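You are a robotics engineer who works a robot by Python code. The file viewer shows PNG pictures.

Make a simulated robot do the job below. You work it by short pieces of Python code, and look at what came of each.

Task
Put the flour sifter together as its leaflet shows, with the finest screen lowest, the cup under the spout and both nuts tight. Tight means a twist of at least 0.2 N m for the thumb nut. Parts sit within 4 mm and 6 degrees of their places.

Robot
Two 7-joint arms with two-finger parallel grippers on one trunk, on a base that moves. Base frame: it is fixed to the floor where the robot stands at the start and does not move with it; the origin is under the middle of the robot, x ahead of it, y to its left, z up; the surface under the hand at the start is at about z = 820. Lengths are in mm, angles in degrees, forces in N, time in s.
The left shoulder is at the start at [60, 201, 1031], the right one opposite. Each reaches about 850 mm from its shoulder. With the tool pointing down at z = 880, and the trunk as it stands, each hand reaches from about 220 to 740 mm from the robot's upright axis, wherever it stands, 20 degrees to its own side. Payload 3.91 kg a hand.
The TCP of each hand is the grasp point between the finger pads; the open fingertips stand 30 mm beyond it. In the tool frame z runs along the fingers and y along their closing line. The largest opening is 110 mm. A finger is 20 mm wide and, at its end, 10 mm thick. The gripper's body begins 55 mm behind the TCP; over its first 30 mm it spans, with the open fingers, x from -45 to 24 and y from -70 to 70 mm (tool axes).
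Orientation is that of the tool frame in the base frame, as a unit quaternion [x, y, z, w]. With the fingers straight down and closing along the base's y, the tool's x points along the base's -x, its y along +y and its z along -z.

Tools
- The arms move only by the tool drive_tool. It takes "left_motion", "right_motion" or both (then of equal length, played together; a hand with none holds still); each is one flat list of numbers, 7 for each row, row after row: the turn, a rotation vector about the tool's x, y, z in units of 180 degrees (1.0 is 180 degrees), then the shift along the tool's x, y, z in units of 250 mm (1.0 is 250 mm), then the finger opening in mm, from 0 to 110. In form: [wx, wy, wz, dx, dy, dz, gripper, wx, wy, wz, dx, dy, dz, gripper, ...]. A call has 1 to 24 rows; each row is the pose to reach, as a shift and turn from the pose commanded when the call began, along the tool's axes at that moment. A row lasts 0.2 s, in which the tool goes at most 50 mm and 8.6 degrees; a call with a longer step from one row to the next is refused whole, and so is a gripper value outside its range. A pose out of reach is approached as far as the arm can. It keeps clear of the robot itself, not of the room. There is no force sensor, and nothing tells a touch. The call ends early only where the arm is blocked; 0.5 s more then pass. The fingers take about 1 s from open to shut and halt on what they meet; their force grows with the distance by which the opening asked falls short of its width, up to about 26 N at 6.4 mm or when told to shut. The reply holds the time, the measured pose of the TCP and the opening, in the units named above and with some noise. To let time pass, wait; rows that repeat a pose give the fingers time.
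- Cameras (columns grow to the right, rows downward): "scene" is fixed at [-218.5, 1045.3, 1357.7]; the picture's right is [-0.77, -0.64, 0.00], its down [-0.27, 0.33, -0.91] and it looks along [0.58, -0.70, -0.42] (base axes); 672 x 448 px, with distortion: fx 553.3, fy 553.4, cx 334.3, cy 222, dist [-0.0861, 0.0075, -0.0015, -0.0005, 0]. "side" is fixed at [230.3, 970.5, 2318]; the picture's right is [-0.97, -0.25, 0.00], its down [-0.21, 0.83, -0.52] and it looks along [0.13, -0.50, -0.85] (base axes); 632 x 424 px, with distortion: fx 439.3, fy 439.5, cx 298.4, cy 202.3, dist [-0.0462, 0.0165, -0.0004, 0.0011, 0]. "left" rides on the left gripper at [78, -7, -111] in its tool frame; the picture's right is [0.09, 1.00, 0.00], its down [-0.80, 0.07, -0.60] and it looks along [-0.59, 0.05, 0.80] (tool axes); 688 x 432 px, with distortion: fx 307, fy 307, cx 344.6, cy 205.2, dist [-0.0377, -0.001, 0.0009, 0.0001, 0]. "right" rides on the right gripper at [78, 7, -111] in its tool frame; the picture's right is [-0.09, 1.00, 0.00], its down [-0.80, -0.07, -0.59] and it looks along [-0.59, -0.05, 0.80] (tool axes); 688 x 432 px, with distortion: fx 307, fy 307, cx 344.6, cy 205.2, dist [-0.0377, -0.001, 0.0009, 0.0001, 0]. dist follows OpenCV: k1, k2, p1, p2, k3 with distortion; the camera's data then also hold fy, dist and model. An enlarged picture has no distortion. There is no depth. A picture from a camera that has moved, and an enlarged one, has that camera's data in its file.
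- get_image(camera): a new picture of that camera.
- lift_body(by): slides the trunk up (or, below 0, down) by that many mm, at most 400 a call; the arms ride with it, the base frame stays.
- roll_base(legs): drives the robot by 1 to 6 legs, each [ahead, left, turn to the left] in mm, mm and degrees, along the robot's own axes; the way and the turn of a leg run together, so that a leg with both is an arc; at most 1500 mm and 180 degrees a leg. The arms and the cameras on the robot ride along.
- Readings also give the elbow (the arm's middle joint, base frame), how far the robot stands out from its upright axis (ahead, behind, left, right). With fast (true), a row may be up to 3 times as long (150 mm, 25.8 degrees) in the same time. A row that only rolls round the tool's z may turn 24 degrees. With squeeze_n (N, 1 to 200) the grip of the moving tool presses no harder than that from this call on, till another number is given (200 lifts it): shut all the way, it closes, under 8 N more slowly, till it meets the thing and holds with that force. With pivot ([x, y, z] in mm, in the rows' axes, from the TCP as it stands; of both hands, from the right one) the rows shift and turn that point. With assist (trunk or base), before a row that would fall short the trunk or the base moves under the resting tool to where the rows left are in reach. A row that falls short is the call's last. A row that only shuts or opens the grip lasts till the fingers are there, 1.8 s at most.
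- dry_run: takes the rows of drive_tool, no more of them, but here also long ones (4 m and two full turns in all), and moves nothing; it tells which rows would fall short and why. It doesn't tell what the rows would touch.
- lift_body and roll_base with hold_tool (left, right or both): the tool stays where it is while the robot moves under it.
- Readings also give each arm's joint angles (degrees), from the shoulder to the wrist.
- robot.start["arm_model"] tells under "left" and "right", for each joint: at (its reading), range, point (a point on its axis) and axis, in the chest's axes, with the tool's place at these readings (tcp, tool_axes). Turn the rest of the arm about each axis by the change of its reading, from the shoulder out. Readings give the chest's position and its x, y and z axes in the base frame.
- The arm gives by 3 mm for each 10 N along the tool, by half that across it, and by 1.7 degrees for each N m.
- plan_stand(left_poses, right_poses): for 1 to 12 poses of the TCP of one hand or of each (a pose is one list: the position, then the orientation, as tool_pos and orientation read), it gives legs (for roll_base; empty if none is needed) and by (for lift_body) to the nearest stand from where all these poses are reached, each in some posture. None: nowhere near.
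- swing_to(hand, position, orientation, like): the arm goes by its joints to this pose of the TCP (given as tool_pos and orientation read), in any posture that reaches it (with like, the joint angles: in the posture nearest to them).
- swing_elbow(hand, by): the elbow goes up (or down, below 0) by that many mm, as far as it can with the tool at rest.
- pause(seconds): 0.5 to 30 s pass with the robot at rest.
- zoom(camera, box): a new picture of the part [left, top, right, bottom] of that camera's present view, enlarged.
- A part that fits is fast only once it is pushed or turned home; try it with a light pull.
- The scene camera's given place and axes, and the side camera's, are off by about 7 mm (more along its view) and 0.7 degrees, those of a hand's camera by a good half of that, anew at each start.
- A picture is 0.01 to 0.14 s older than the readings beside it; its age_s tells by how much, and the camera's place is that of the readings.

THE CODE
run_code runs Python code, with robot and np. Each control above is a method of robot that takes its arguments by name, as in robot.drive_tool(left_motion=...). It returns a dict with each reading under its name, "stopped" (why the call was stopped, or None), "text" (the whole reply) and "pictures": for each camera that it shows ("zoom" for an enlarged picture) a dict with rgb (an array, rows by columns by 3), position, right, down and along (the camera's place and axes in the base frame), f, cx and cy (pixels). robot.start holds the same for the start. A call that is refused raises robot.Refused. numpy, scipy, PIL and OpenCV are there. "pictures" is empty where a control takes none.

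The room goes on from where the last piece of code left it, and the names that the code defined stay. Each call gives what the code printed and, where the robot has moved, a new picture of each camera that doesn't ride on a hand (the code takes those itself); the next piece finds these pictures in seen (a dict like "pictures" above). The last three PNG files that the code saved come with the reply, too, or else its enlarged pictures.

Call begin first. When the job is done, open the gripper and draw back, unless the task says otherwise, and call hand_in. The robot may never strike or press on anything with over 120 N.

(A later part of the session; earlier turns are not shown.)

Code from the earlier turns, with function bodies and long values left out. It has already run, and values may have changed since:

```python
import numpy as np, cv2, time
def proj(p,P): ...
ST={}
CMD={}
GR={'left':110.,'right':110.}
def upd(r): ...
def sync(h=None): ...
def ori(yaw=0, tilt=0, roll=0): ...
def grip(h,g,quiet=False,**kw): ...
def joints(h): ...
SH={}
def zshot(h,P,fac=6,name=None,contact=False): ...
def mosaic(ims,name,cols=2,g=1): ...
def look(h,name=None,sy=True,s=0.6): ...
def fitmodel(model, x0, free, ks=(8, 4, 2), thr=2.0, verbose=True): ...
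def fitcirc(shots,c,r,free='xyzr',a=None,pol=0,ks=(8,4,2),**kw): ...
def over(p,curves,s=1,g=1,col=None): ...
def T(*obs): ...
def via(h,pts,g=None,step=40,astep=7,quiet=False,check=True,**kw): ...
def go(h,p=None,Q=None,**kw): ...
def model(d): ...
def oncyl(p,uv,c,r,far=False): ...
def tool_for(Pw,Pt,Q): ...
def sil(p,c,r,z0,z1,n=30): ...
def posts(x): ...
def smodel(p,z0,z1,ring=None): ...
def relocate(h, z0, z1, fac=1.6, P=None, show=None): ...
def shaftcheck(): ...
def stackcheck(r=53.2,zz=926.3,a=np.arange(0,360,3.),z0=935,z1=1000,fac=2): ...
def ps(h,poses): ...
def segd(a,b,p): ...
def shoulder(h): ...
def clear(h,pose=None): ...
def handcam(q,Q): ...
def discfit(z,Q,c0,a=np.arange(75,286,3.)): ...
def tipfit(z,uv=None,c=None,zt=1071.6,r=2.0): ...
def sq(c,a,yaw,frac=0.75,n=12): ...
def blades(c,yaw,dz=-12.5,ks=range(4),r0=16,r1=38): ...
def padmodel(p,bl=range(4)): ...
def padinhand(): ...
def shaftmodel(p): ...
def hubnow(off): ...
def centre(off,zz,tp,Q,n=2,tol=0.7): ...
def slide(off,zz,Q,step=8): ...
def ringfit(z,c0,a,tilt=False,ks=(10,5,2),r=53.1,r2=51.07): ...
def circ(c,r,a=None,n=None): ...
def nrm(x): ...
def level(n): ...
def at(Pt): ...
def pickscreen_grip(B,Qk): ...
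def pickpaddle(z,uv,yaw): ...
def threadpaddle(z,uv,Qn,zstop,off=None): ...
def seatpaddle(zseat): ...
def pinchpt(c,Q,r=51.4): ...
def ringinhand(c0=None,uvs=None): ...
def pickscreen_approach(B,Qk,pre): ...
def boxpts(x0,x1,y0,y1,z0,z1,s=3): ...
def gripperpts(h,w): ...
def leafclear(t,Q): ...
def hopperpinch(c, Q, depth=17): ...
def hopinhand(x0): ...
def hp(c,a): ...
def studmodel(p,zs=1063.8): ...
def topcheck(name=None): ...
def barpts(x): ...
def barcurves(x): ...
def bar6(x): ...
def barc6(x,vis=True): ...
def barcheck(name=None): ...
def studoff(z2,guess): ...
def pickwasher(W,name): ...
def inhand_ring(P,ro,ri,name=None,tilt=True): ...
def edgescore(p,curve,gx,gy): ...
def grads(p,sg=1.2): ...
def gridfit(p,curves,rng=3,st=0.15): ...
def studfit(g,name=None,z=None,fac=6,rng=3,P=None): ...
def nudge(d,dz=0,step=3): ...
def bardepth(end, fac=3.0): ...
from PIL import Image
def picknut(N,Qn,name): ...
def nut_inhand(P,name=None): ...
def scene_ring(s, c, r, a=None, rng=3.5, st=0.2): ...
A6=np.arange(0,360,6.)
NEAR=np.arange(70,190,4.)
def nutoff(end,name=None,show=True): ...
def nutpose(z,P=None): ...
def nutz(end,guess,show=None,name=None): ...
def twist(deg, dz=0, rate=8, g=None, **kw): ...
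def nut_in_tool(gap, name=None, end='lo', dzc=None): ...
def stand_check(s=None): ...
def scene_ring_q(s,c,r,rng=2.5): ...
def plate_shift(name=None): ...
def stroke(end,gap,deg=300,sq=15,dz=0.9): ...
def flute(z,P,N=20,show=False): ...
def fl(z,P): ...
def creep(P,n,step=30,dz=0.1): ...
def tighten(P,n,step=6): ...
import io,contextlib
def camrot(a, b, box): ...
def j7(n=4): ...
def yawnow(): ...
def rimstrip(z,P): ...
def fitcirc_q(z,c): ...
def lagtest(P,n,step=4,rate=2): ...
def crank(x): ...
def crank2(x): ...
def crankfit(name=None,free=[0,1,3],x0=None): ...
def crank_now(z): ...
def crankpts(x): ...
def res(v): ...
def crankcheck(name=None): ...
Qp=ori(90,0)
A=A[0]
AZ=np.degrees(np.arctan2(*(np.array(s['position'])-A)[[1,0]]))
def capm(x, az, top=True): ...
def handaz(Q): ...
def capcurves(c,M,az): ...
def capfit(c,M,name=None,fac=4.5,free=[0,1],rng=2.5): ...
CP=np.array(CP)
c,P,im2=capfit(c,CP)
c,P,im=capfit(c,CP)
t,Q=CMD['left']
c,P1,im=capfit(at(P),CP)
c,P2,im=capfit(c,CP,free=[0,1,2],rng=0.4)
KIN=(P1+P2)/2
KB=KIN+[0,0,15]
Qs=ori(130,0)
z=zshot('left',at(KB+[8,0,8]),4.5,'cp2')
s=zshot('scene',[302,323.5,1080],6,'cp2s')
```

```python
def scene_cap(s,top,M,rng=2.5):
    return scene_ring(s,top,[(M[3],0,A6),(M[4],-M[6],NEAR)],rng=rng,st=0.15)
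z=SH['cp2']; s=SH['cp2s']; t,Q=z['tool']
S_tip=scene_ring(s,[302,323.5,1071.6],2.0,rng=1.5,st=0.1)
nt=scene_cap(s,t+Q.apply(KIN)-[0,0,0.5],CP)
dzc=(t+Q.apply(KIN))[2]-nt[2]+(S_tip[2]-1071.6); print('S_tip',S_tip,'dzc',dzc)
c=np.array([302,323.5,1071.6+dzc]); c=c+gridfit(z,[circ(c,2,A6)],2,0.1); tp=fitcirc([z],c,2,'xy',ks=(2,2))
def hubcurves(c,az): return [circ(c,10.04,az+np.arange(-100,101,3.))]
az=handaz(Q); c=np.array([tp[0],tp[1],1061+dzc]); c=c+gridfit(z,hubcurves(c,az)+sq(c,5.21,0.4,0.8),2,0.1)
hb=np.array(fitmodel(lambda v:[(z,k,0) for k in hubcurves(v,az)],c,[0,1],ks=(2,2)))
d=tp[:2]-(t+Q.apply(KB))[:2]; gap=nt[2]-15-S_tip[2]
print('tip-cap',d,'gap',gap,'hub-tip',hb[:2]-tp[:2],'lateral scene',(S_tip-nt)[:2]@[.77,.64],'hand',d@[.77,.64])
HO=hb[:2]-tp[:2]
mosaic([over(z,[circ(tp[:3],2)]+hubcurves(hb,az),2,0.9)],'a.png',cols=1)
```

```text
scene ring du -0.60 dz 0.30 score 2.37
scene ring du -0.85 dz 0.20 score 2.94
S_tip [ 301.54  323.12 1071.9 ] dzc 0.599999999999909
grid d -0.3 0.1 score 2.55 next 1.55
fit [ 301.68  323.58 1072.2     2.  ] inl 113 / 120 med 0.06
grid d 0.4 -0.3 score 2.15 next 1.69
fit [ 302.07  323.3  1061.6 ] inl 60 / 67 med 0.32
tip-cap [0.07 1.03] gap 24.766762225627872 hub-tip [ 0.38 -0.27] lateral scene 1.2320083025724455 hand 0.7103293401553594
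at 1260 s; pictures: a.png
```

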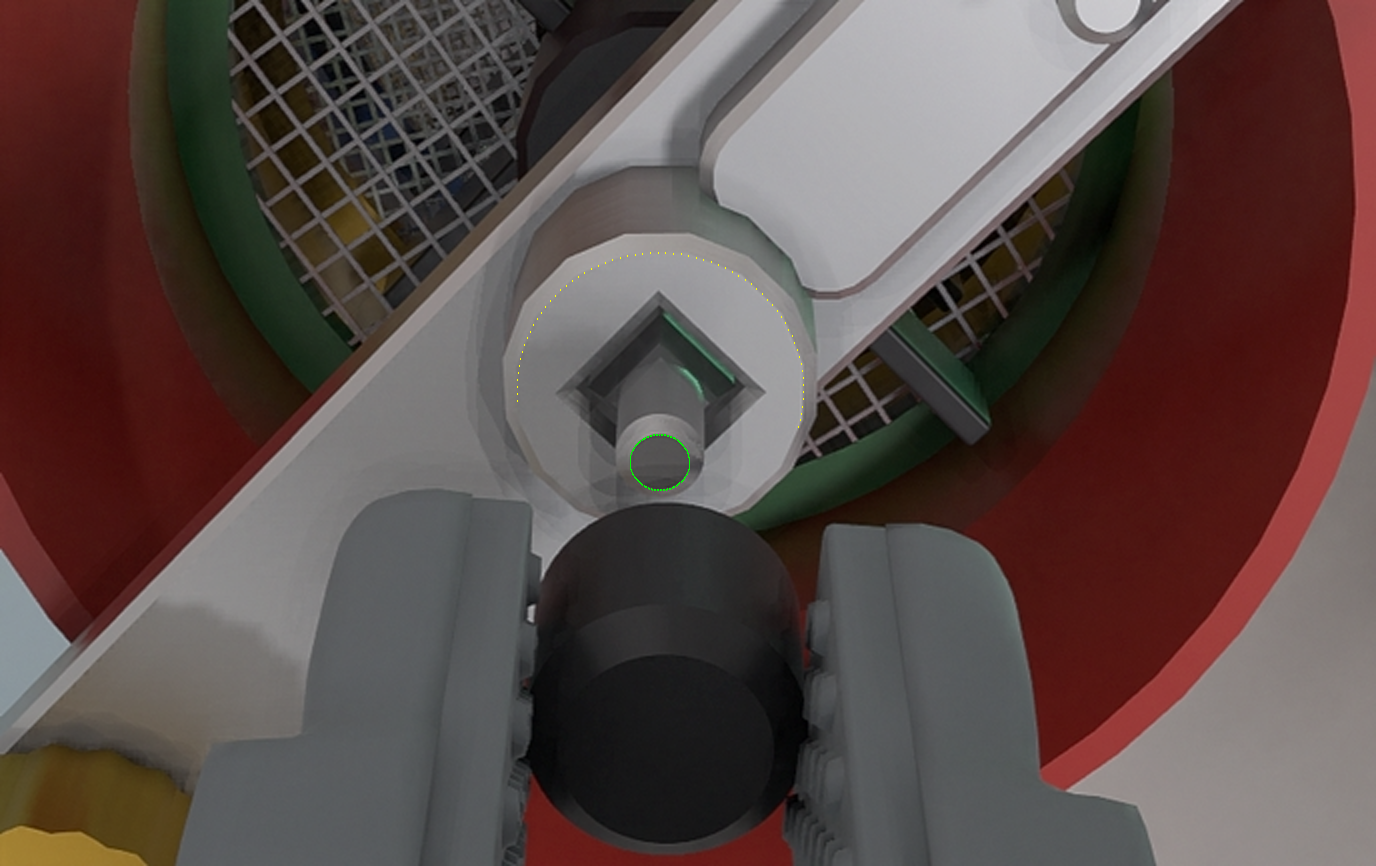

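```python
def hubcurves(c,az):
    c=np.array(c); return [circ(c,10.04,az+np.arange(-75,76,3.)),circ(c-[0,0,1],10.95,az+np.arange(-75,76,3.))]
hb=hb+gridfit(z,hubcurves(hb,az),0.8,0.05); HO=hb[:2]-tp[:2]; print(HO)
def capoff(name=None):
    z=zshot('left',at(KB+[6,0,2]),4.5,name); t,Q=z['tool']; s=zshot('scene',S_tip,6,name+'s' if name else None); az=handaz(Q)
    top=t+Q.apply(KIN); nt=scene_cap(s,top-[0,0,0.6],CP); dzc=top[2]-nt[2]+(S_tip[2]-1071.6)
    c=np.array([hb[0],hb[1],1061+dzc]); c=c+gridfit(z,hubcurves(c,az),2.4,0.1)
    d=c[:2]-HO-(t+Q.apply(KB))[:2]; gap=nt[2]-15-S_tip[2]
    print('tip-cap',d,'gap %.1f dzc %.1f'%(gap,dzc),'lateral scene %.2f hand %.2f'%((S_tip-nt)[:2]@[.77,.64],d@[.77,.64]))
    mosaic([over(z,hubcurves(c,az)+capcurves(top,CP,az),1,0.9),over(s,[circ(nt,6),circ(nt-[0,0,15],8,NEAR),circ(S_tip,2)],1,0.8)],'a.png')
    return d,gap
t,Q=CMD['left']; go('left',t+[0.1,1.1,-22],Qs,step=5); look('left')
d,gap=capoff('cp3')
```

```text
grid d 0.05 -0.05 score 2.33 next 1.22
[ 0.43 -0.32]
left pos [ 301.9  324.  1108.9] err [ 0.43  0.38 -0.51] rot err [-0.21  0.1  -0.31] w 15.2 t 1261.3
scene ring du -1.30 dz 0.35 score 2.91
grid d 0.3 0.9 score 2.70 next 1.55
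tip-cap [0.18 0.83] gap 3.0 dzc 0.5 lateral scene 0.70 hand 0.67
at 1262 s; pictures: scene, side, a.png
```

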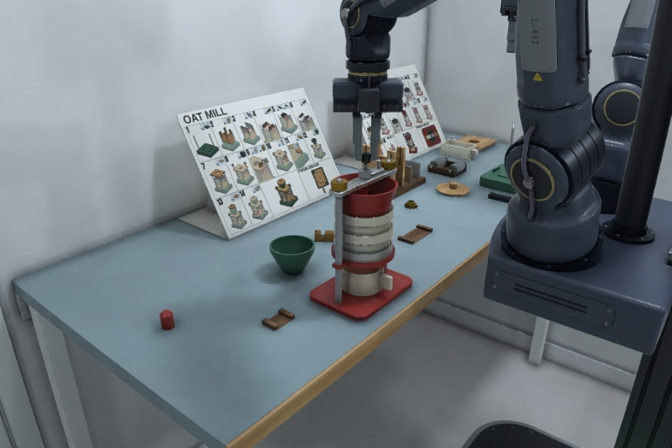

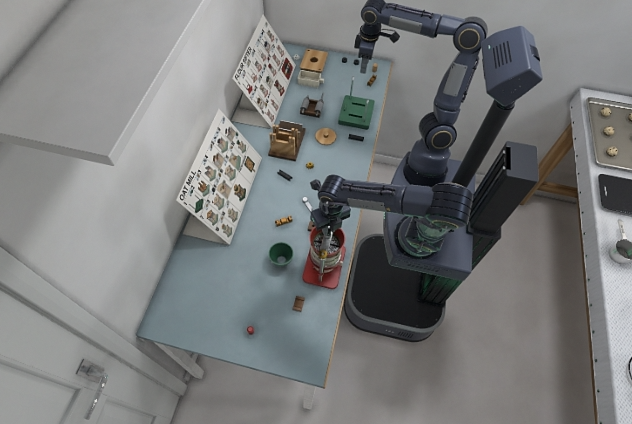

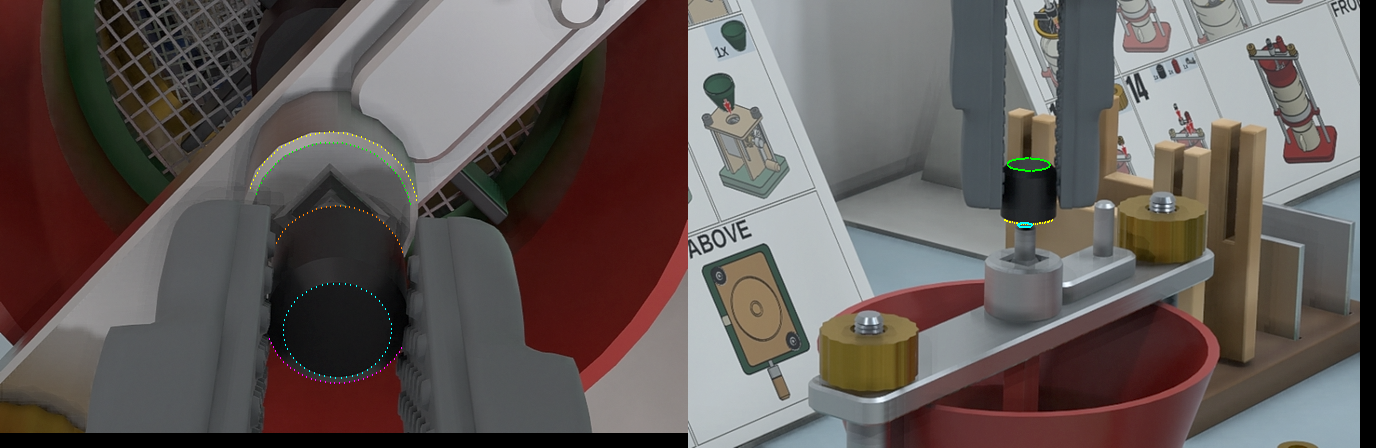

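```python
t,Q=CMD['left']
via('left',[(t+[0.2,0.8,-1],Qs),(t+[0.2,0.8,-6],Qs)],step=1.2,check=False); look('left')
d,gap=capoff('cp4')
```

```text
left pos [ 300.6  324.6 1103.7] err [-1.42  0.    0.13] rot err [ 0.21 -0.35  0.2 ] w 15.2 t 1264.1
scene ring du -0.40 dz -0.55 score 2.81
grid d -0.7 0.5 score 2.63 next 1.53
tip-cap [ 0.37 -0.17] gap -3.6 dzc 1.4 lateral scene 0.45 hand 0.17
at 1265 s; pictures: scene, side, a.png
```

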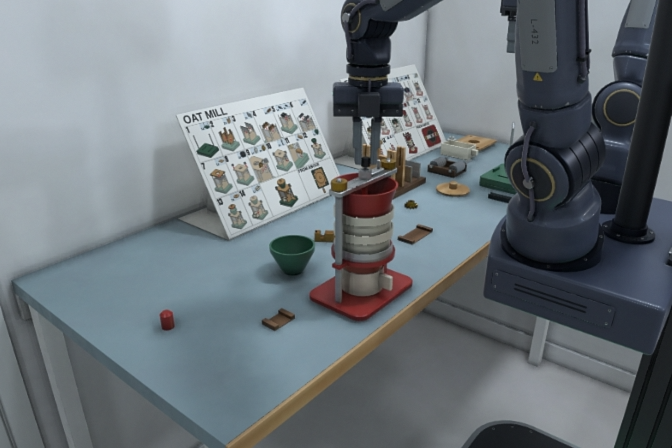

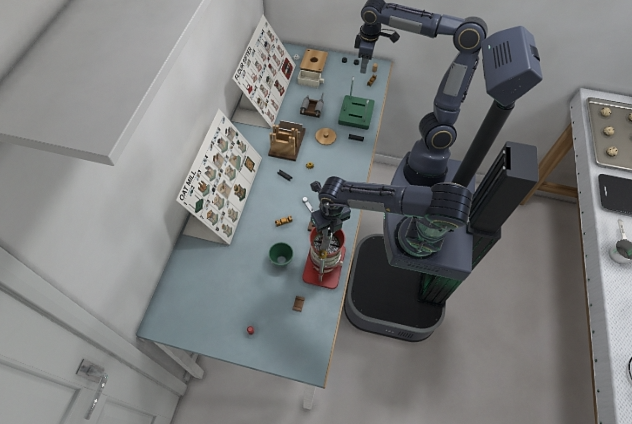

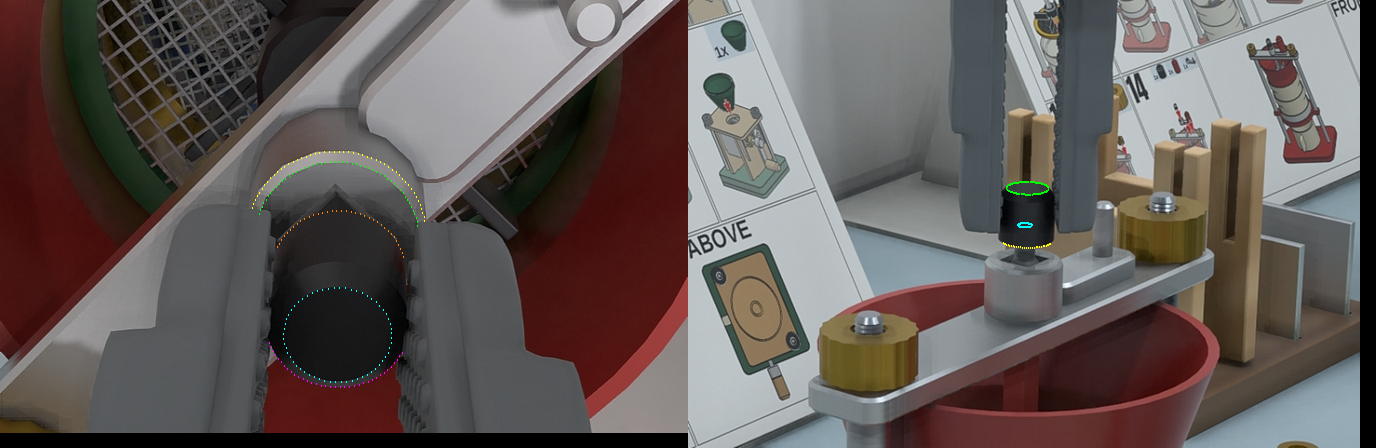

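```python
def pushlog(top0,M,S,n,dz=2,ref=None,maxover=6):
    tot=0; log=[]; top=np.array(top0,float); z0=top[2]
    for i in range(n):
        r=upd(robot.drive_tool(left_motion=[0,0,0,0,0,dz/2/250,GR['left'],0,0,0,0,0,dz/250,GR['left']])); sync('left'); look('left'); tot+=dz
        s=zshot('scene',S,6)
        with contextlib.redirect_stdout(io.StringIO()):
            top=scene_ring(s,[S[0],S[1],top[2]-dz*0.6],[(M[3],0,A6),(M[4],-M[5],NEAR)],rng=2.4,st=0.12)
        ov=tot-(z0-top[2]); print('commanded %.1f moved %.1f over %.1f gap %.1f tool z %.1f lateral %.1f'%(tot,z0-top[2],ov,top[2]-M[6]-S[2],CMD['left'][0][2],(top-S)@[.77,.64,0]),r['stopped'] or '')
        if ov>maxover: break
    return top,over(s,[circ(top,M[3]),circ(top-[0,0,M[6]],M[4],NEAR)],1,0.8)
top,im=pushlog([S_tip[0],S_tip[1],S_tip[2]+gap+15],CP,S_tip,6,maxover=4)
c,P,im2=capfit(at(KIN),CP)
mosaic([im,im2],'a.png')
```

```text
commanded 2.0 moved 3.0 over -1.0 gap -6.6 tool z 1100.3 lateral 0.0 
commanded 4.0 moved 4.8 over -0.8 gap -8.4 tool z 1098.6 lateral -0.2 
commanded 6.0 moved 6.6 over -0.6 gap -10.2 tool z 1097.4 lateral -0.6 
commanded 8.0 moved 6.7 over 1.3 gap -10.3 tool z 1097.2 lateral -0.4 
commanded 10.0 moved 6.5 over 3.5 gap -10.1 tool z 1097.2 lateral 0.6 
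commanded 12.0 moved 6.5 over 5.5 gap -10.1 tool z 1097.4 lateral 0.0 
grid d 0.1 0.1 score 2.10 next 1.21
fit [ 302.44  323.69 1077.99] inl 122 / 132 med 0.20
in tool [ 0.1  -0.08 19.44]
at 1273 s; pictures: scene, side, a.png
```

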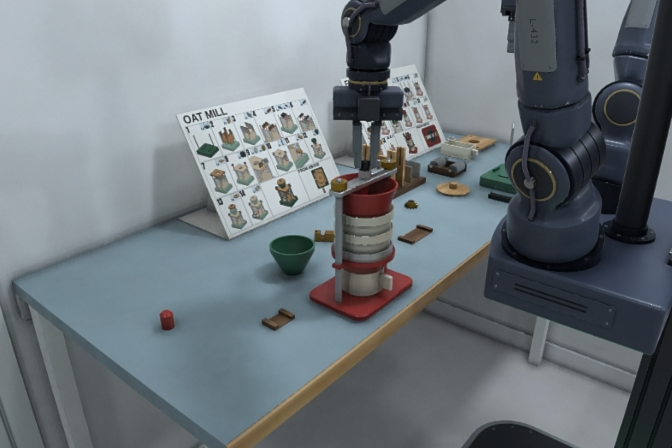

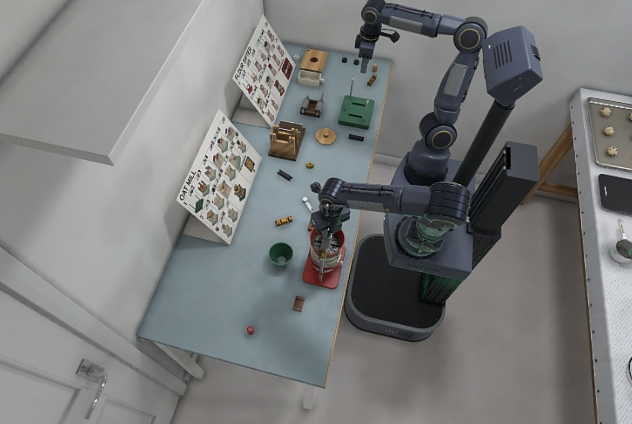

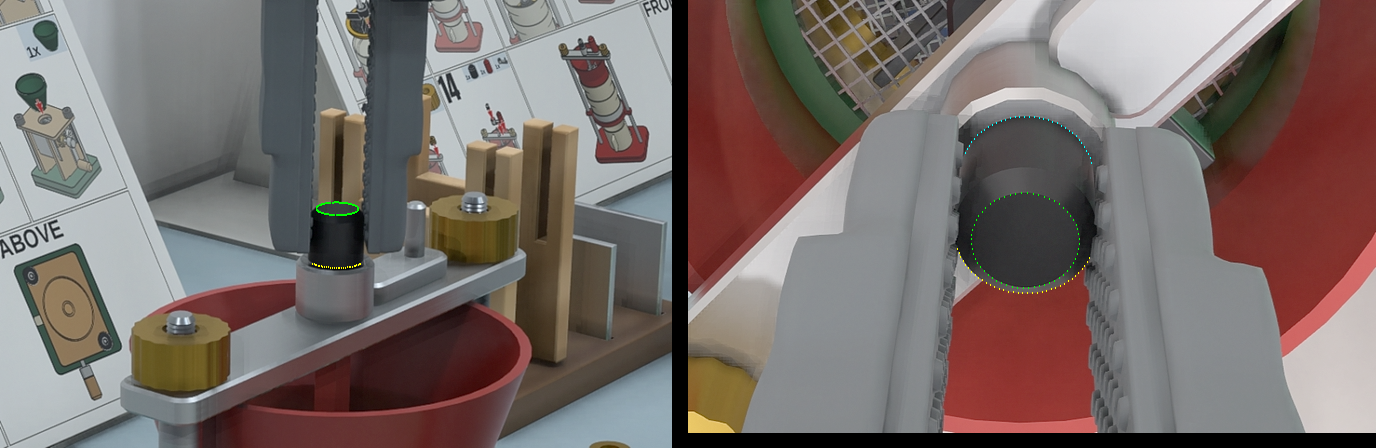

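```python
def zmove(dz,n=4):
    rows=[]
    for k in range(1,n+1): rows+=[0,0,0,0,0,-dz*k/n/250,GR['left']]
    r=upd(robot.drive_tool(left_motion=[float(v) for v in rows])); sync('left'); look('left'); print('tool z %.1f'%CMD['left'][0][2],r['stopped'] or '')
def crop(s,P,w=70,h=70,f=5,g=0.75):
    u,v=np.array(proj(s,np.array([P],float)))[0,:2].astype(int); im=s['rgb'][max(v-h,0):v+h,max(u-w,0):u+w]
    im=(255*(im/255.)**g).astype(np.uint8); return Image.fromarray(im).resize((im.shape[1]*f//1,im.shape[0]*f//1),Image.BICUBIC)
def row(ims,name):
    W=sum(i.width for i in ims); H=max(i.height for i in ims); o=Image.new('RGB',(W,H)); x=0
    for i in ims: o.paste(i,(x,0)); x+=i.width
    o.save(name)
ims=[]
zmove(5.8); s=zshot('scene',S_tip,6); ims.append(crop(s,[302,323,1055],55,100,4))
zmove(2); s=zshot('scene',S_tip,6); ims.append(crop(s,[302,323,1055],55,100,4))
zmove(2); s=zshot('scene',S_tip,6); ims.append(crop(s,[302,323,1055],55,100,4))
row(ims,'a.png')
```

```text
tool z 1098.0 
tool z 1098.2 
tool z 1100.8
at 1278 s; pictures: scene, side, a.png
```

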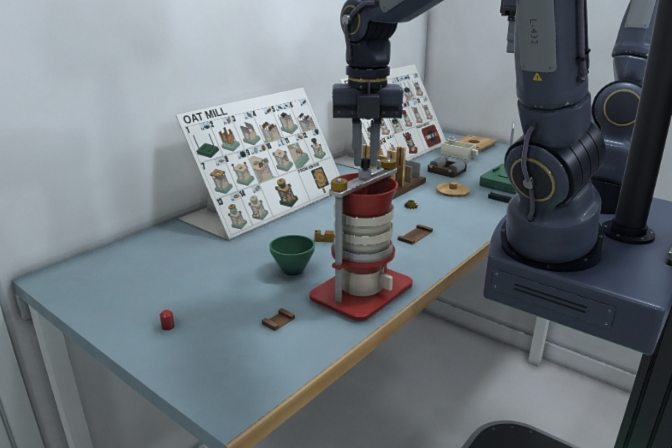

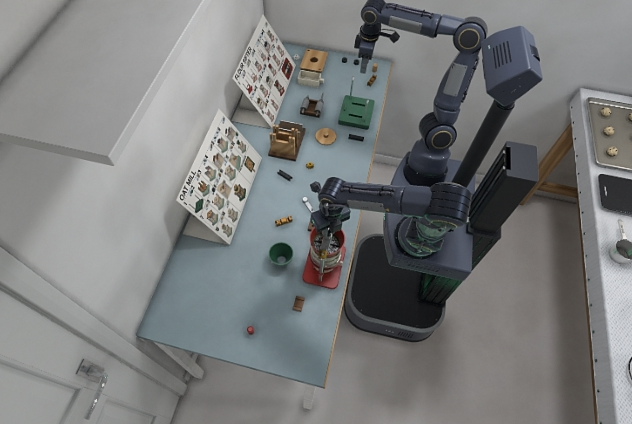

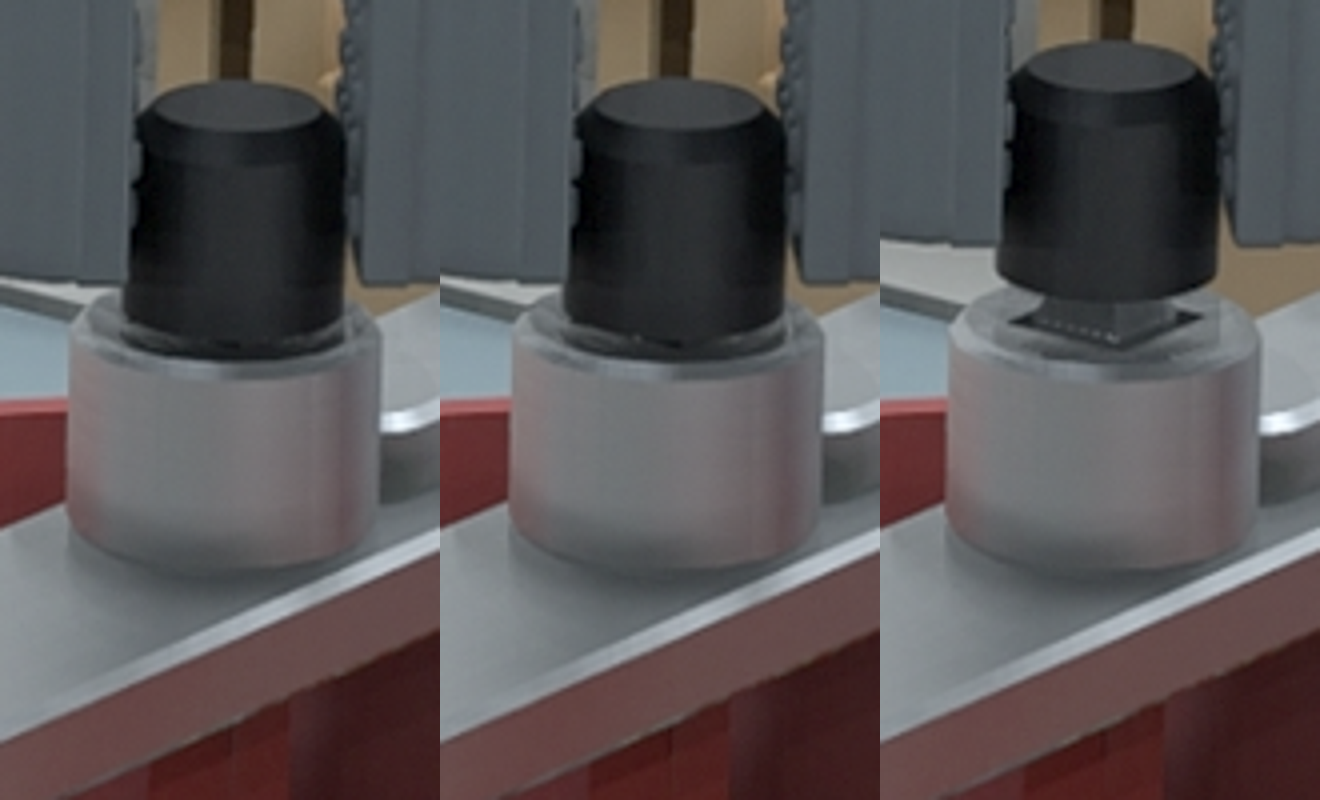

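```python
zmove(-6.5,8); s=zshot('scene',S_tip,6); ims=[crop(s,[302,323,1055],55,100,4)]
top=scene_ring(s,top,[(6,0,A6),(8,-2,NEAR)],rng=2.4,st=0.12); print('gap',top[2]-15-S_tip[2])
zmove(2.5); grip('left',32); look('left'); t,Q=CMD['left']; go('left',t+[0,0,50],Q,step=12); look('left')
s=zshot('scene',S_tip,6); ims.append(crop(s,[302,323,1055],55,100,4))
top=scene_ring(s,top,[(6,0,A6),(8,-2,NEAR)],rng=2.4,st=0.12); print('gap',top[2]-15-S_tip[2])
row(ims,'a.png')
via('left',[([320,350,1165],Qp),([488,620,1130],Qp),([488,628,940],Qp)],g=36,step=35); look('left'); joints('left'); clear('left')
z=zshot('left',[488,624.6,838],4.5,'kn1'); s=zshot('scene',[488,624.6,835],6,'kn1s')
mosaic([over(z,[],1,0.8),over(s,[],1,0.8)],'b.png')
```

```text
tool z 1097.5 
scene ring du 0.48 dz 0.36 score 1.93
gap -9.742742695722654
tool z 1097.5 
left pos [ 301.2  326.1 1097.7] err [-0.34  2.28  0.16] rot err [ 0.14  0.1  -0.21] w 31.9 t 1282.4
left pos [ 301.4  323.8 1147.7] err [ 0.55 -1.56  0.42] rot err [-0.06  0.   -0.16] w 31.9 t 1284.4
scene ring du 0.12 dz 0.00 score 1.96
gap -9.742742695722654
left pos [492.5 627.4 938.5] err [ 4.5 -0.6 -1.5] rot err [-0.08  0.08 -0.08] w 36.0 t 1290.5
left [28.3, 56.4, -14.7, 44.1, -4.3, 68.6, 55.1] elbow [251.7, 458.7, 1256.3] chest [-48.9, 67.1, 1127.7]
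left arm clearance to posts 132 elbow [ 251.7  458.7 1256.3]
at 1291 s; pictures: scene, side, a.png, b.png
```

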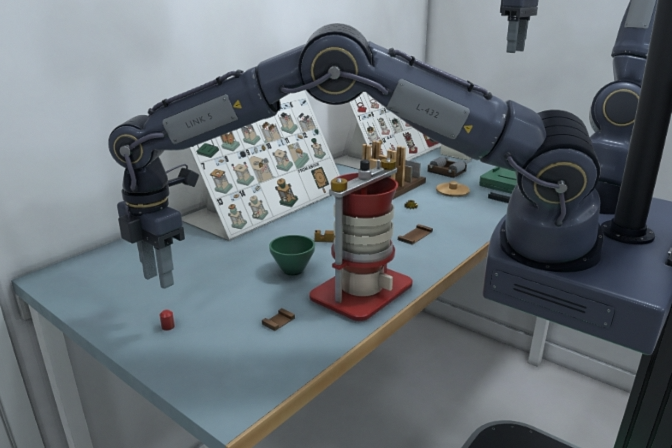

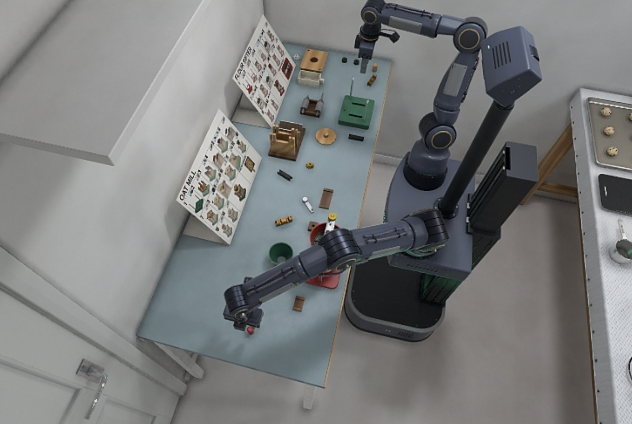

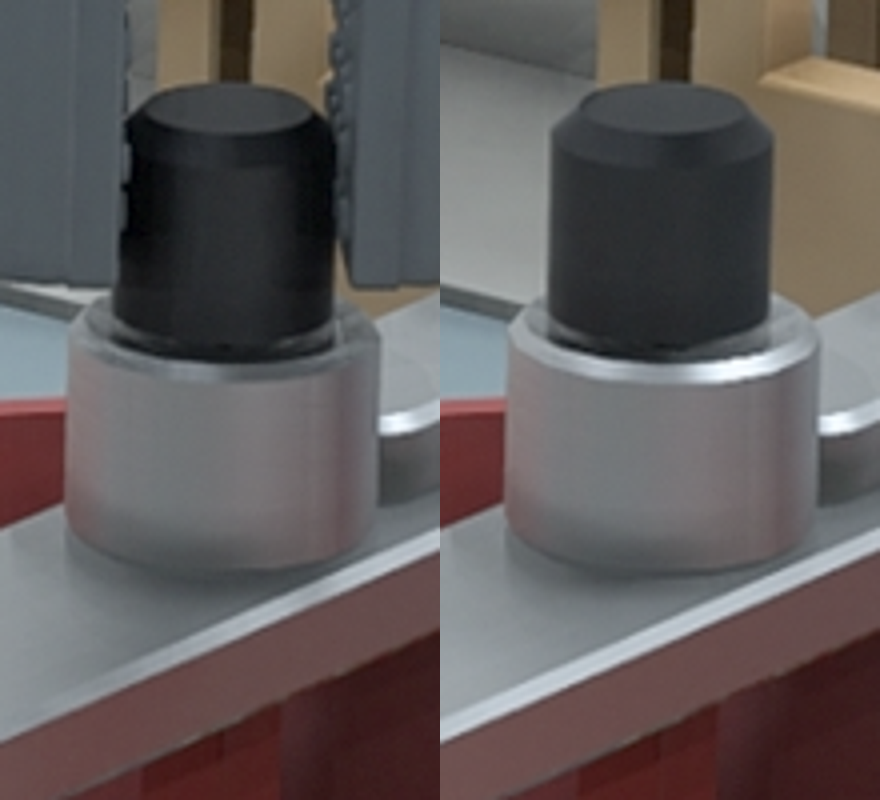

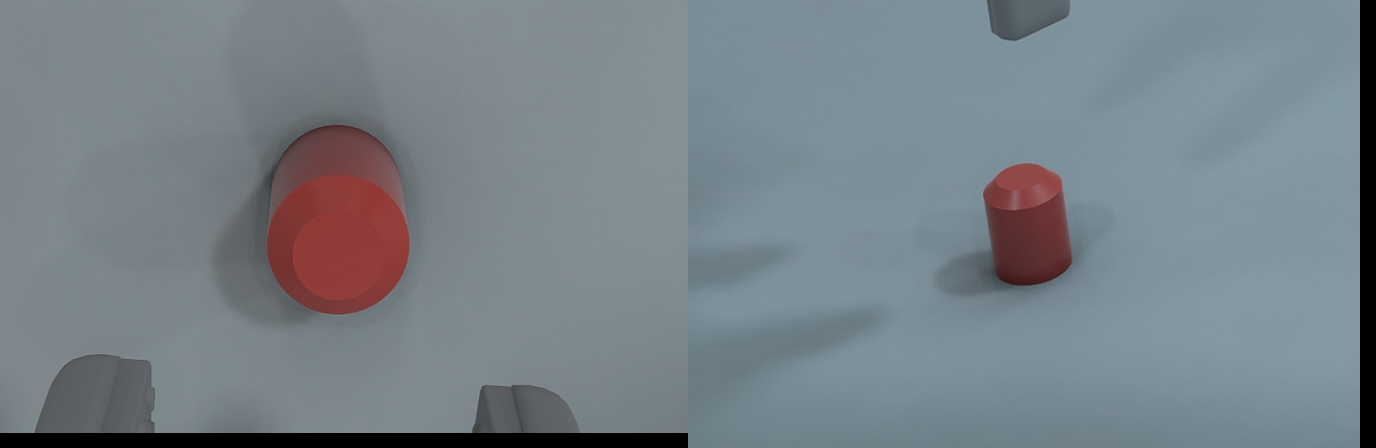

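```python
z=SH['kn1'];s=SH['kn1s']
A=T((z,(338.5,256.5)),(s,(333.3,177))); print(A); A=A[0]
AZ=np.degrees(np.arctan2(*(np.array(s['position'])-A)[[1,0]]))
KN=np.array(fitmodel(lambda x:[(z,k,0) for k in capm(x,-90)]+[(s,k,0) for k in capm(x,AZ)],[*A,7,11,4,A[2]-820.2],[0,1,2,3,4,5,6],ks=(8,4,2),thr=1.0))
im0=over(z,capm(KN,-90),1,0.7); im1=over(s,capm(KN,AZ),1,0.7)
assert clear('left',([KN[0],KN[1],862],Qp))>30
mosaic([im0,im1],'a.png')
```

```text
(array([488.12, 625.69, 850.21]), [0.7, 0.7])
fit [488.6  626.15 850.2    6.99  10.95   3.96  29.71] inl 251 / 418 med 0.16
left arm clearance to posts 103 elbow [ 261.9   467.26 1217.93]
at 1291 s; pictures: a.png
```

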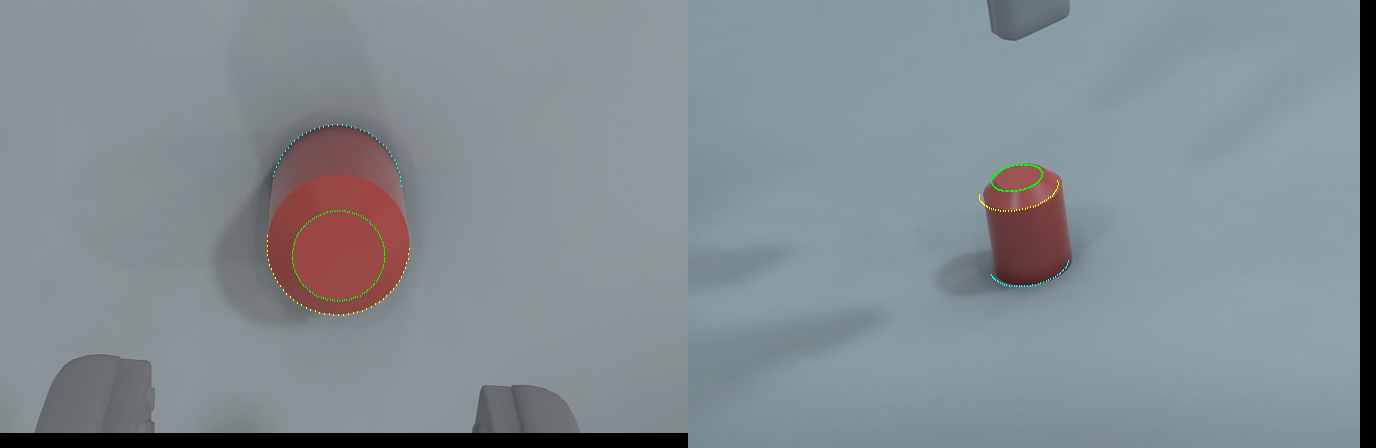

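```python
KN[3:7]=[7,11,4,30]
go('left',[KN[0]-1,KN[1],892],Qp,g=36,step=12); look('left')
c,P,im=capfit(KN[:3],KN,fac=3.6)
go('left',[c[0],c[1],864],Qp,step=5); look('left'); clear('left')
c,P,im2=capfit(c,KN,fac=3.6); s=zshot('scene',c,6)
mosaic([im,im2,over(s,[],1,0.7)],'a.png')
```

```text
left pos [487.4 626.  891.2] err [-0.2  -0.15 -0.8 ] rot err [-0.08  0.08 -0.08] w 36.0 t 1292.4
grid d 0.5 -1.5 score 1.67 next 1.08
fit [489.2  624.64 850.2 ] inl 99 / 132 med 0.43
in tool [ 1.05 -2.53 40.55]
left pos [487.8 624.9 865.2] err [-1.4   0.26  1.2 ] rot err [-0.08  0.08 -0.08] w 36.0 t 1294.5
left arm clearance to posts 108 elbow [ 260.7  472.7 1223.3]
grid d -1.1 0.7 score 1.99 next 1.05
fit [488.12 625.22 850.2 ] inl 110 / 132 med 0.31
in tool [-0.15 -1.3  15.33]
at 1295 s; pictures: scene, side, a.png
```

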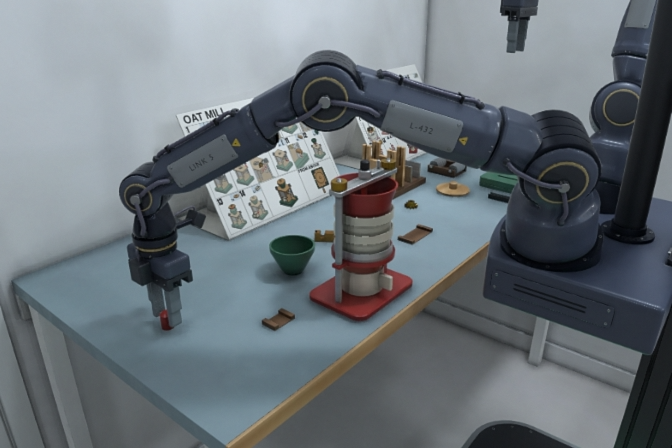

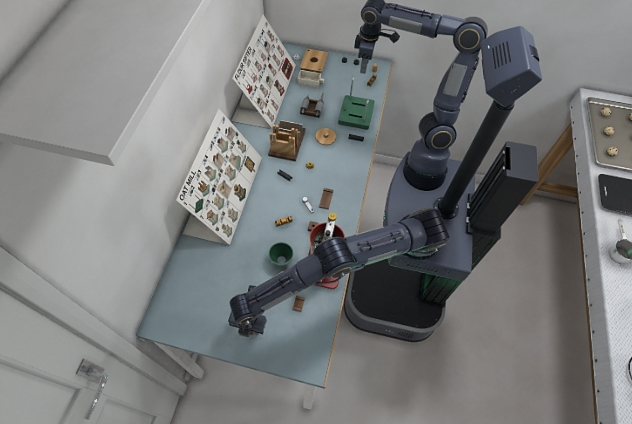

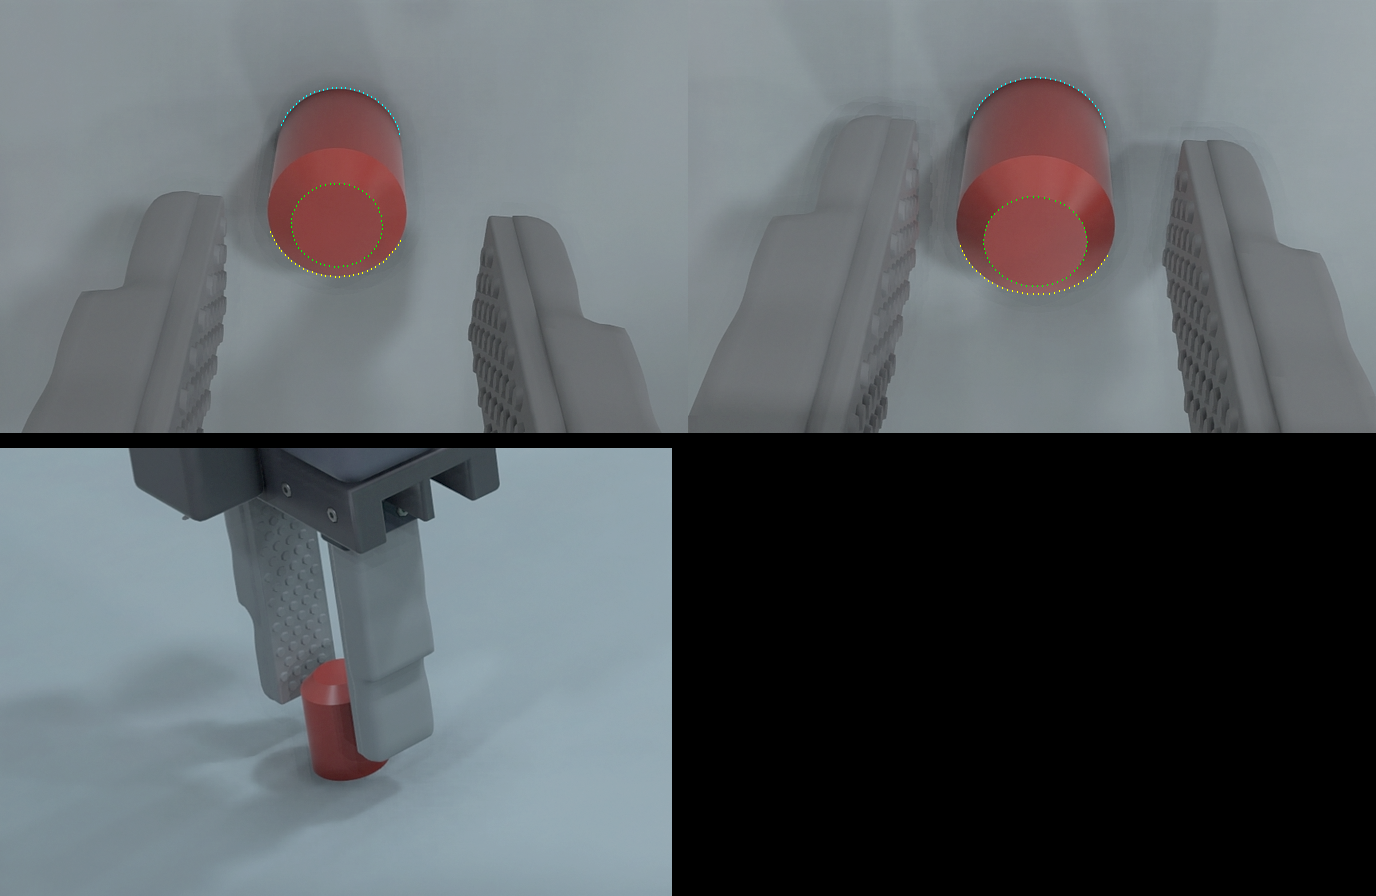

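```python
nudge([1.1,0],-1.0); c,P,im=capfit(c,KN,fac=3.6)
grip('left',0,squeeze_n=12); grip('left',0,squeeze_n=200); look('left'); c,P,im=capfit(c,KN,fac=3.6)
t,Q=CMD['left']; go('left',t+[0,0,25],Q,step=8); look('left')
c,P1,im=capfit(at(P),KN,fac=3.6); c,P2,im=capfit(c,KN,fac=3.6,free=[0,1,2],rng=0.4)
assert 20<ST['left_width']<23 and np.linalg.norm(P1-P)<1.5
KIN=(P1+P2)/2; KB=KIN+[0,0,30]
PIN=np.array([302.2,283.4,1068.0])
via('left',[([480,615,1100],Qp),([330,350,1175],Qs),([302.2,283.4,1170],Qs),(tool_for([302.2,283.4,1100],KB,Qs),Qs)],step=30); look('left'); joints('left')
z=zshot('left',at(KB+[5,0,0]),4,'kn2'); s=zshot('scene',[302,283,1085],6,'kn2s')
mosaic([im,over(z,capcurves(at(KIN),KN,handaz(Qs))+[circ(PIN+[0,0,0.7],2)],1,0.8),over(s,[circ(at(KIN),7),circ(at(KB),11,NEAR),circ(PIN,2)],1,0.7)],'a.png')
```

```text
grid d 0.7 -0.3 score 2.04 next 0.96
fit [488.78 624.92 850.2 ] inl 132 / 132 med 0.28
in tool [-0.62  0.22 14.44]
left pos [487.9 625.6 865.6] err [-1.09  1.27  0.96] rot err [ 0.01 -0.23  0.04] w 21.4 t 1297.7
left pos [488.  625.5 865.3] err [-0.99  1.17  0.66] rot err [ 0.01 -0.23  0.04] w 21.1 t 1298.0
grid d -1.3 0.5 score 1.97 next 1.08
fit [487.49 625.3  850.2 ] inl 118 / 132 med 0.18
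in tool [-0.28 -0.08 14.49]
left pos [489.3 625.6 890.5] err [1.93 0.57 0.81] rot err [-0.   -0.13  0.  ] w 21.1 t 1299.8
grid d 0.1 0.1 score 2.38 next 1.28
fit [488.89 625.92 875.57] inl 116 / 132 med 0.28
in tool [-0.27 -0.1  14.49]
grid d 0.0 0.0 score 2.43 next 0.00
fit [488.89 626.23 875.07] inl 120 / 132 med 0.27
in tool [-0.58 -0.1  15.  ]
left pos [ 303.   283.1 1147. ] err [0.6  0.09 2.26] rot err [ 0.09  0.46 -0.05] w 21.1 t 1306.2
left [-22.2, 3.3, -9.7, 110.3, -19.9, 72.4, 149.1] elbow [21.6, 375.5, 1446.2] chest [-51.0, 67.7, 1128.6]
at 1307 s; pictures: scene, side, a.png
```

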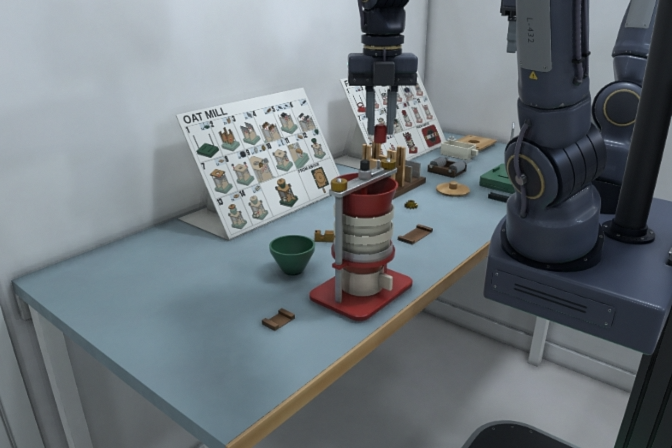

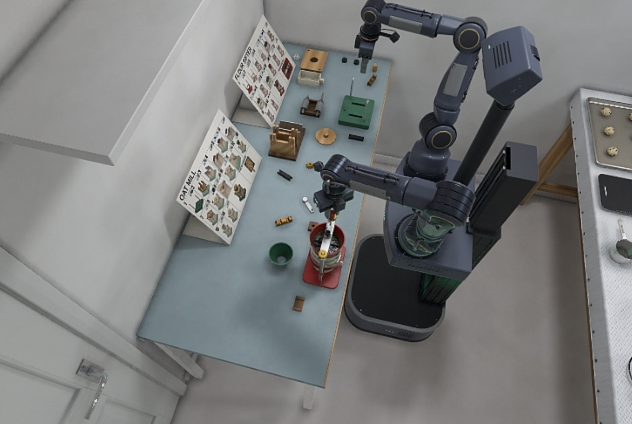

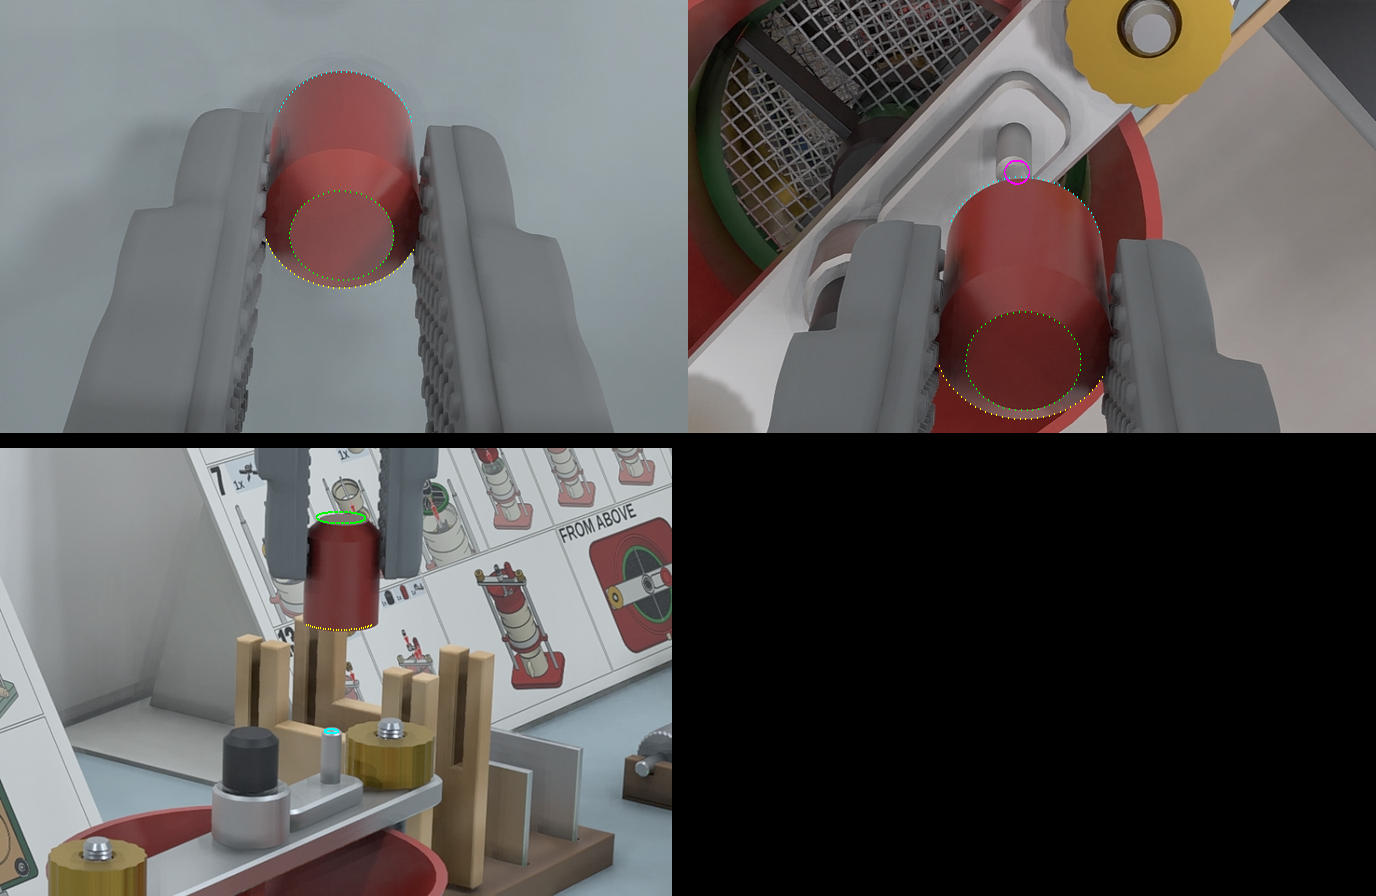

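```python
z=SH['kn2']; s=SH['kn2s']; t,Q=z['tool']; az=handaz(Q)
S_pin=scene_ring(s,PIN,2.0,rng=1.5,st=0.1)
nt=scene_cap(s,t+Q.apply(KIN)-[0,0,0.5],KN)
dzc=(t+Q.apply(KIN))[2]-nt[2]+(S_pin[2]-1068); print('S_pin',S_pin,'dzc',dzc)
def pincurves(c): 
    c=np.array(c); return [circ(c,2,az+np.arange(-90,91,6.)),circ(c-[0,0,1],3,az+np.arange(-90,91,6.)),circ(c-[0,0,16],3,az+np.arange(-85,86,6.))]
c=np.array([PIN[0],PIN[1],1068+dzc]); pn=c+gridfit(z,pincurves(c),2.5,0.1)
c=np.array([301.8,253.8,1063.8+dzc]); c=c+gridfit(z,[circ(c,2.9,A6)],2.5,0.1); so=fitcirc([z],c,2.9,'xy',ks=(2,2))
PO=pn[:2]-so[:2]; d=pn[:2]-(t+Q.apply(KB))[:2]; gap=nt[2]-30-S_pin[2]
print('pin-stud',PO,'pin-knob',d,'gap',gap,'lateral scene',(S_pin-nt)[:2]@[.77,.64],'hand',d@[.77,.64])
mosaic([over(z,pincurves(pn)+[circ(so[:3],2.9)],2,1.0)],'a.png',cols=1)
```

```text
scene ring du -0.30 dz -0.80 score 2.73
scene ring du -1.00 dz -0.10 score 2.69
S_pin [ 301.97  283.21 1067.2 ] dzc -0.20000000000004547
grid d -0.4 1.2 score 2.50 next 1.47
grid d -0.2 0.0 score 3.26 next 2.36
fit [ 301.56  253.78 1063.6     2.9 ] inl 119 / 120 med 0.58
pin-stud [ 0.24 30.82] pin-knob [-0.78  3.38] gap 33.38696444358993 lateral scene 1.6228187787551707 hand 1.5632190813175926
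at 1307 s; pictures: a.png
```

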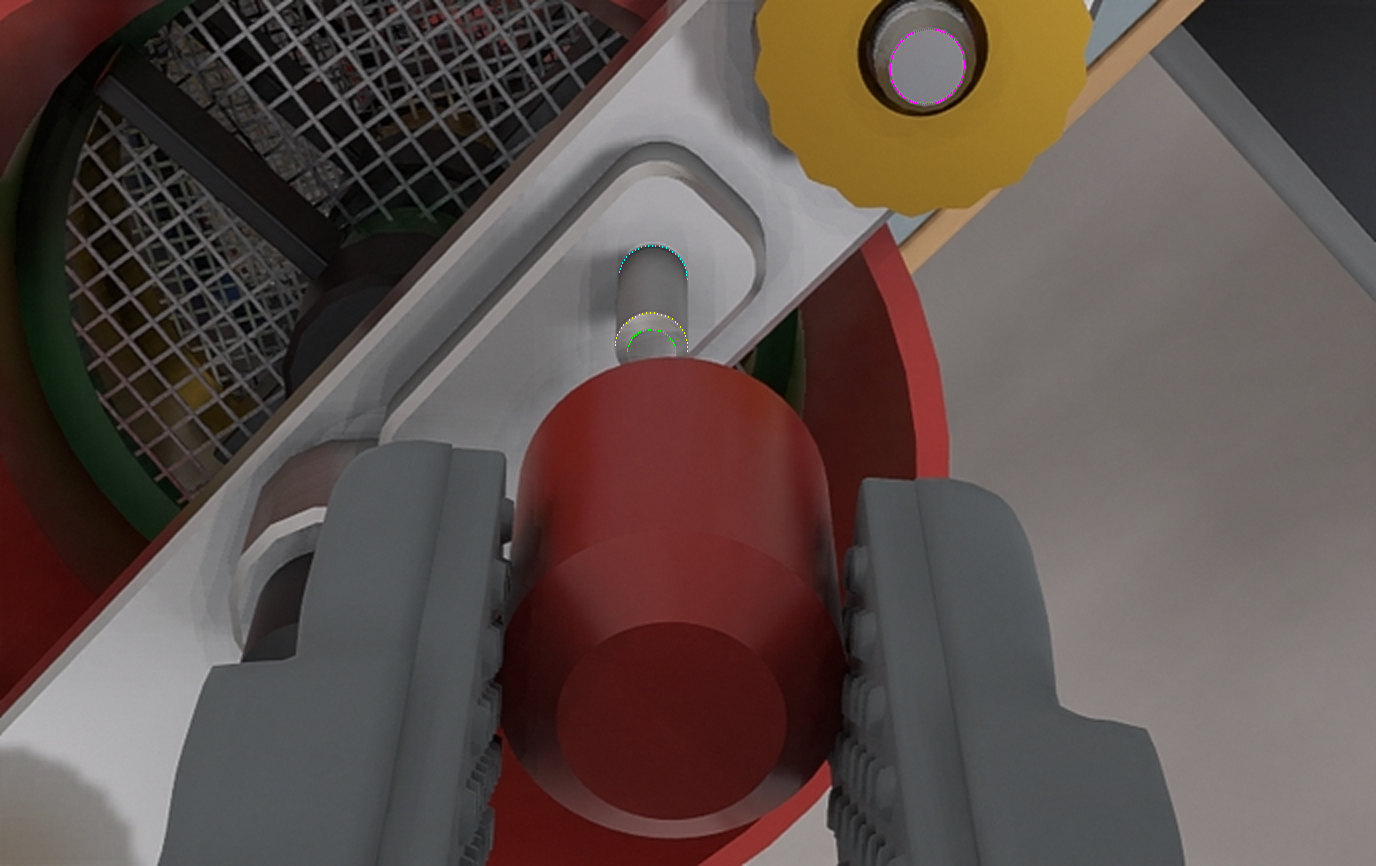

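```python
S_pin=np.array([301.97,283.21,1067.9])
def knoboff(name=None):
    z=zshot('left',at(KB+[8,6,0]),3.6,name); t,Q=z['tool']; s=zshot('scene',S_pin+[0,0,5],6,name+'s' if name else None); az=handaz(Q)
    top=t+Q.apply(KIN); nt=scene_cap(s,top-[0,0,0.6],KN); dzc=top[2]-nt[2]+0.35
    c=np.array([301.8,253.8,1063.8+dzc]); c=c+gridfit(z,[circ(c,2.9,A6)],2.5,0.1); so=fitcirc([z],c,2.9,'xy',ks=(2,2))
    d=so[:2]+PO-(t+Q.apply(KB))[:2]; gap=nt[2]-30-S_pin[2]
    print('pin-knob',d,'gap %.1f dzc %.1f'%(gap,dzc),'lateral scene %.2f hand %.2f'%((S_pin-nt)[:2]@[.77,.64],d@[.77,.64]))
    mosaic([over(z,[circ(so[:3],2.9)]+capcurves(top,KN,az),1,0.9),over(s,[circ(nt,7),circ(nt-[0,0,30],11,NEAR),circ(S_pin,2)],1,0.8)],'a.png')
    return d,gap
t,Q=CMD['left']; go('left',t+[-0.6,3.1,-29],Qs,step=5); look('left')
d,gap=knoboff('kn3')
```

```text
left pos [ 304.6  284.7 1117.7] err [2.02 0.83 0.77] rot err [-0.05 -0.1   0.1 ] w 21.1 t 1308.5
scene ring du -1.00 dz 0.35 score 2.79
grid d 0.4 -0.3 score 3.14 next 2.04
fit [ 302.13  253.47 1064.4     2.9 ] inl 119 / 120 med 0.46
pin-knob [-1.24 -0.31] gap 3.0 dzc 0.6 lateral scene -1.08 hand -1.15
at 1309 s; pictures: scene, side, a.png
```

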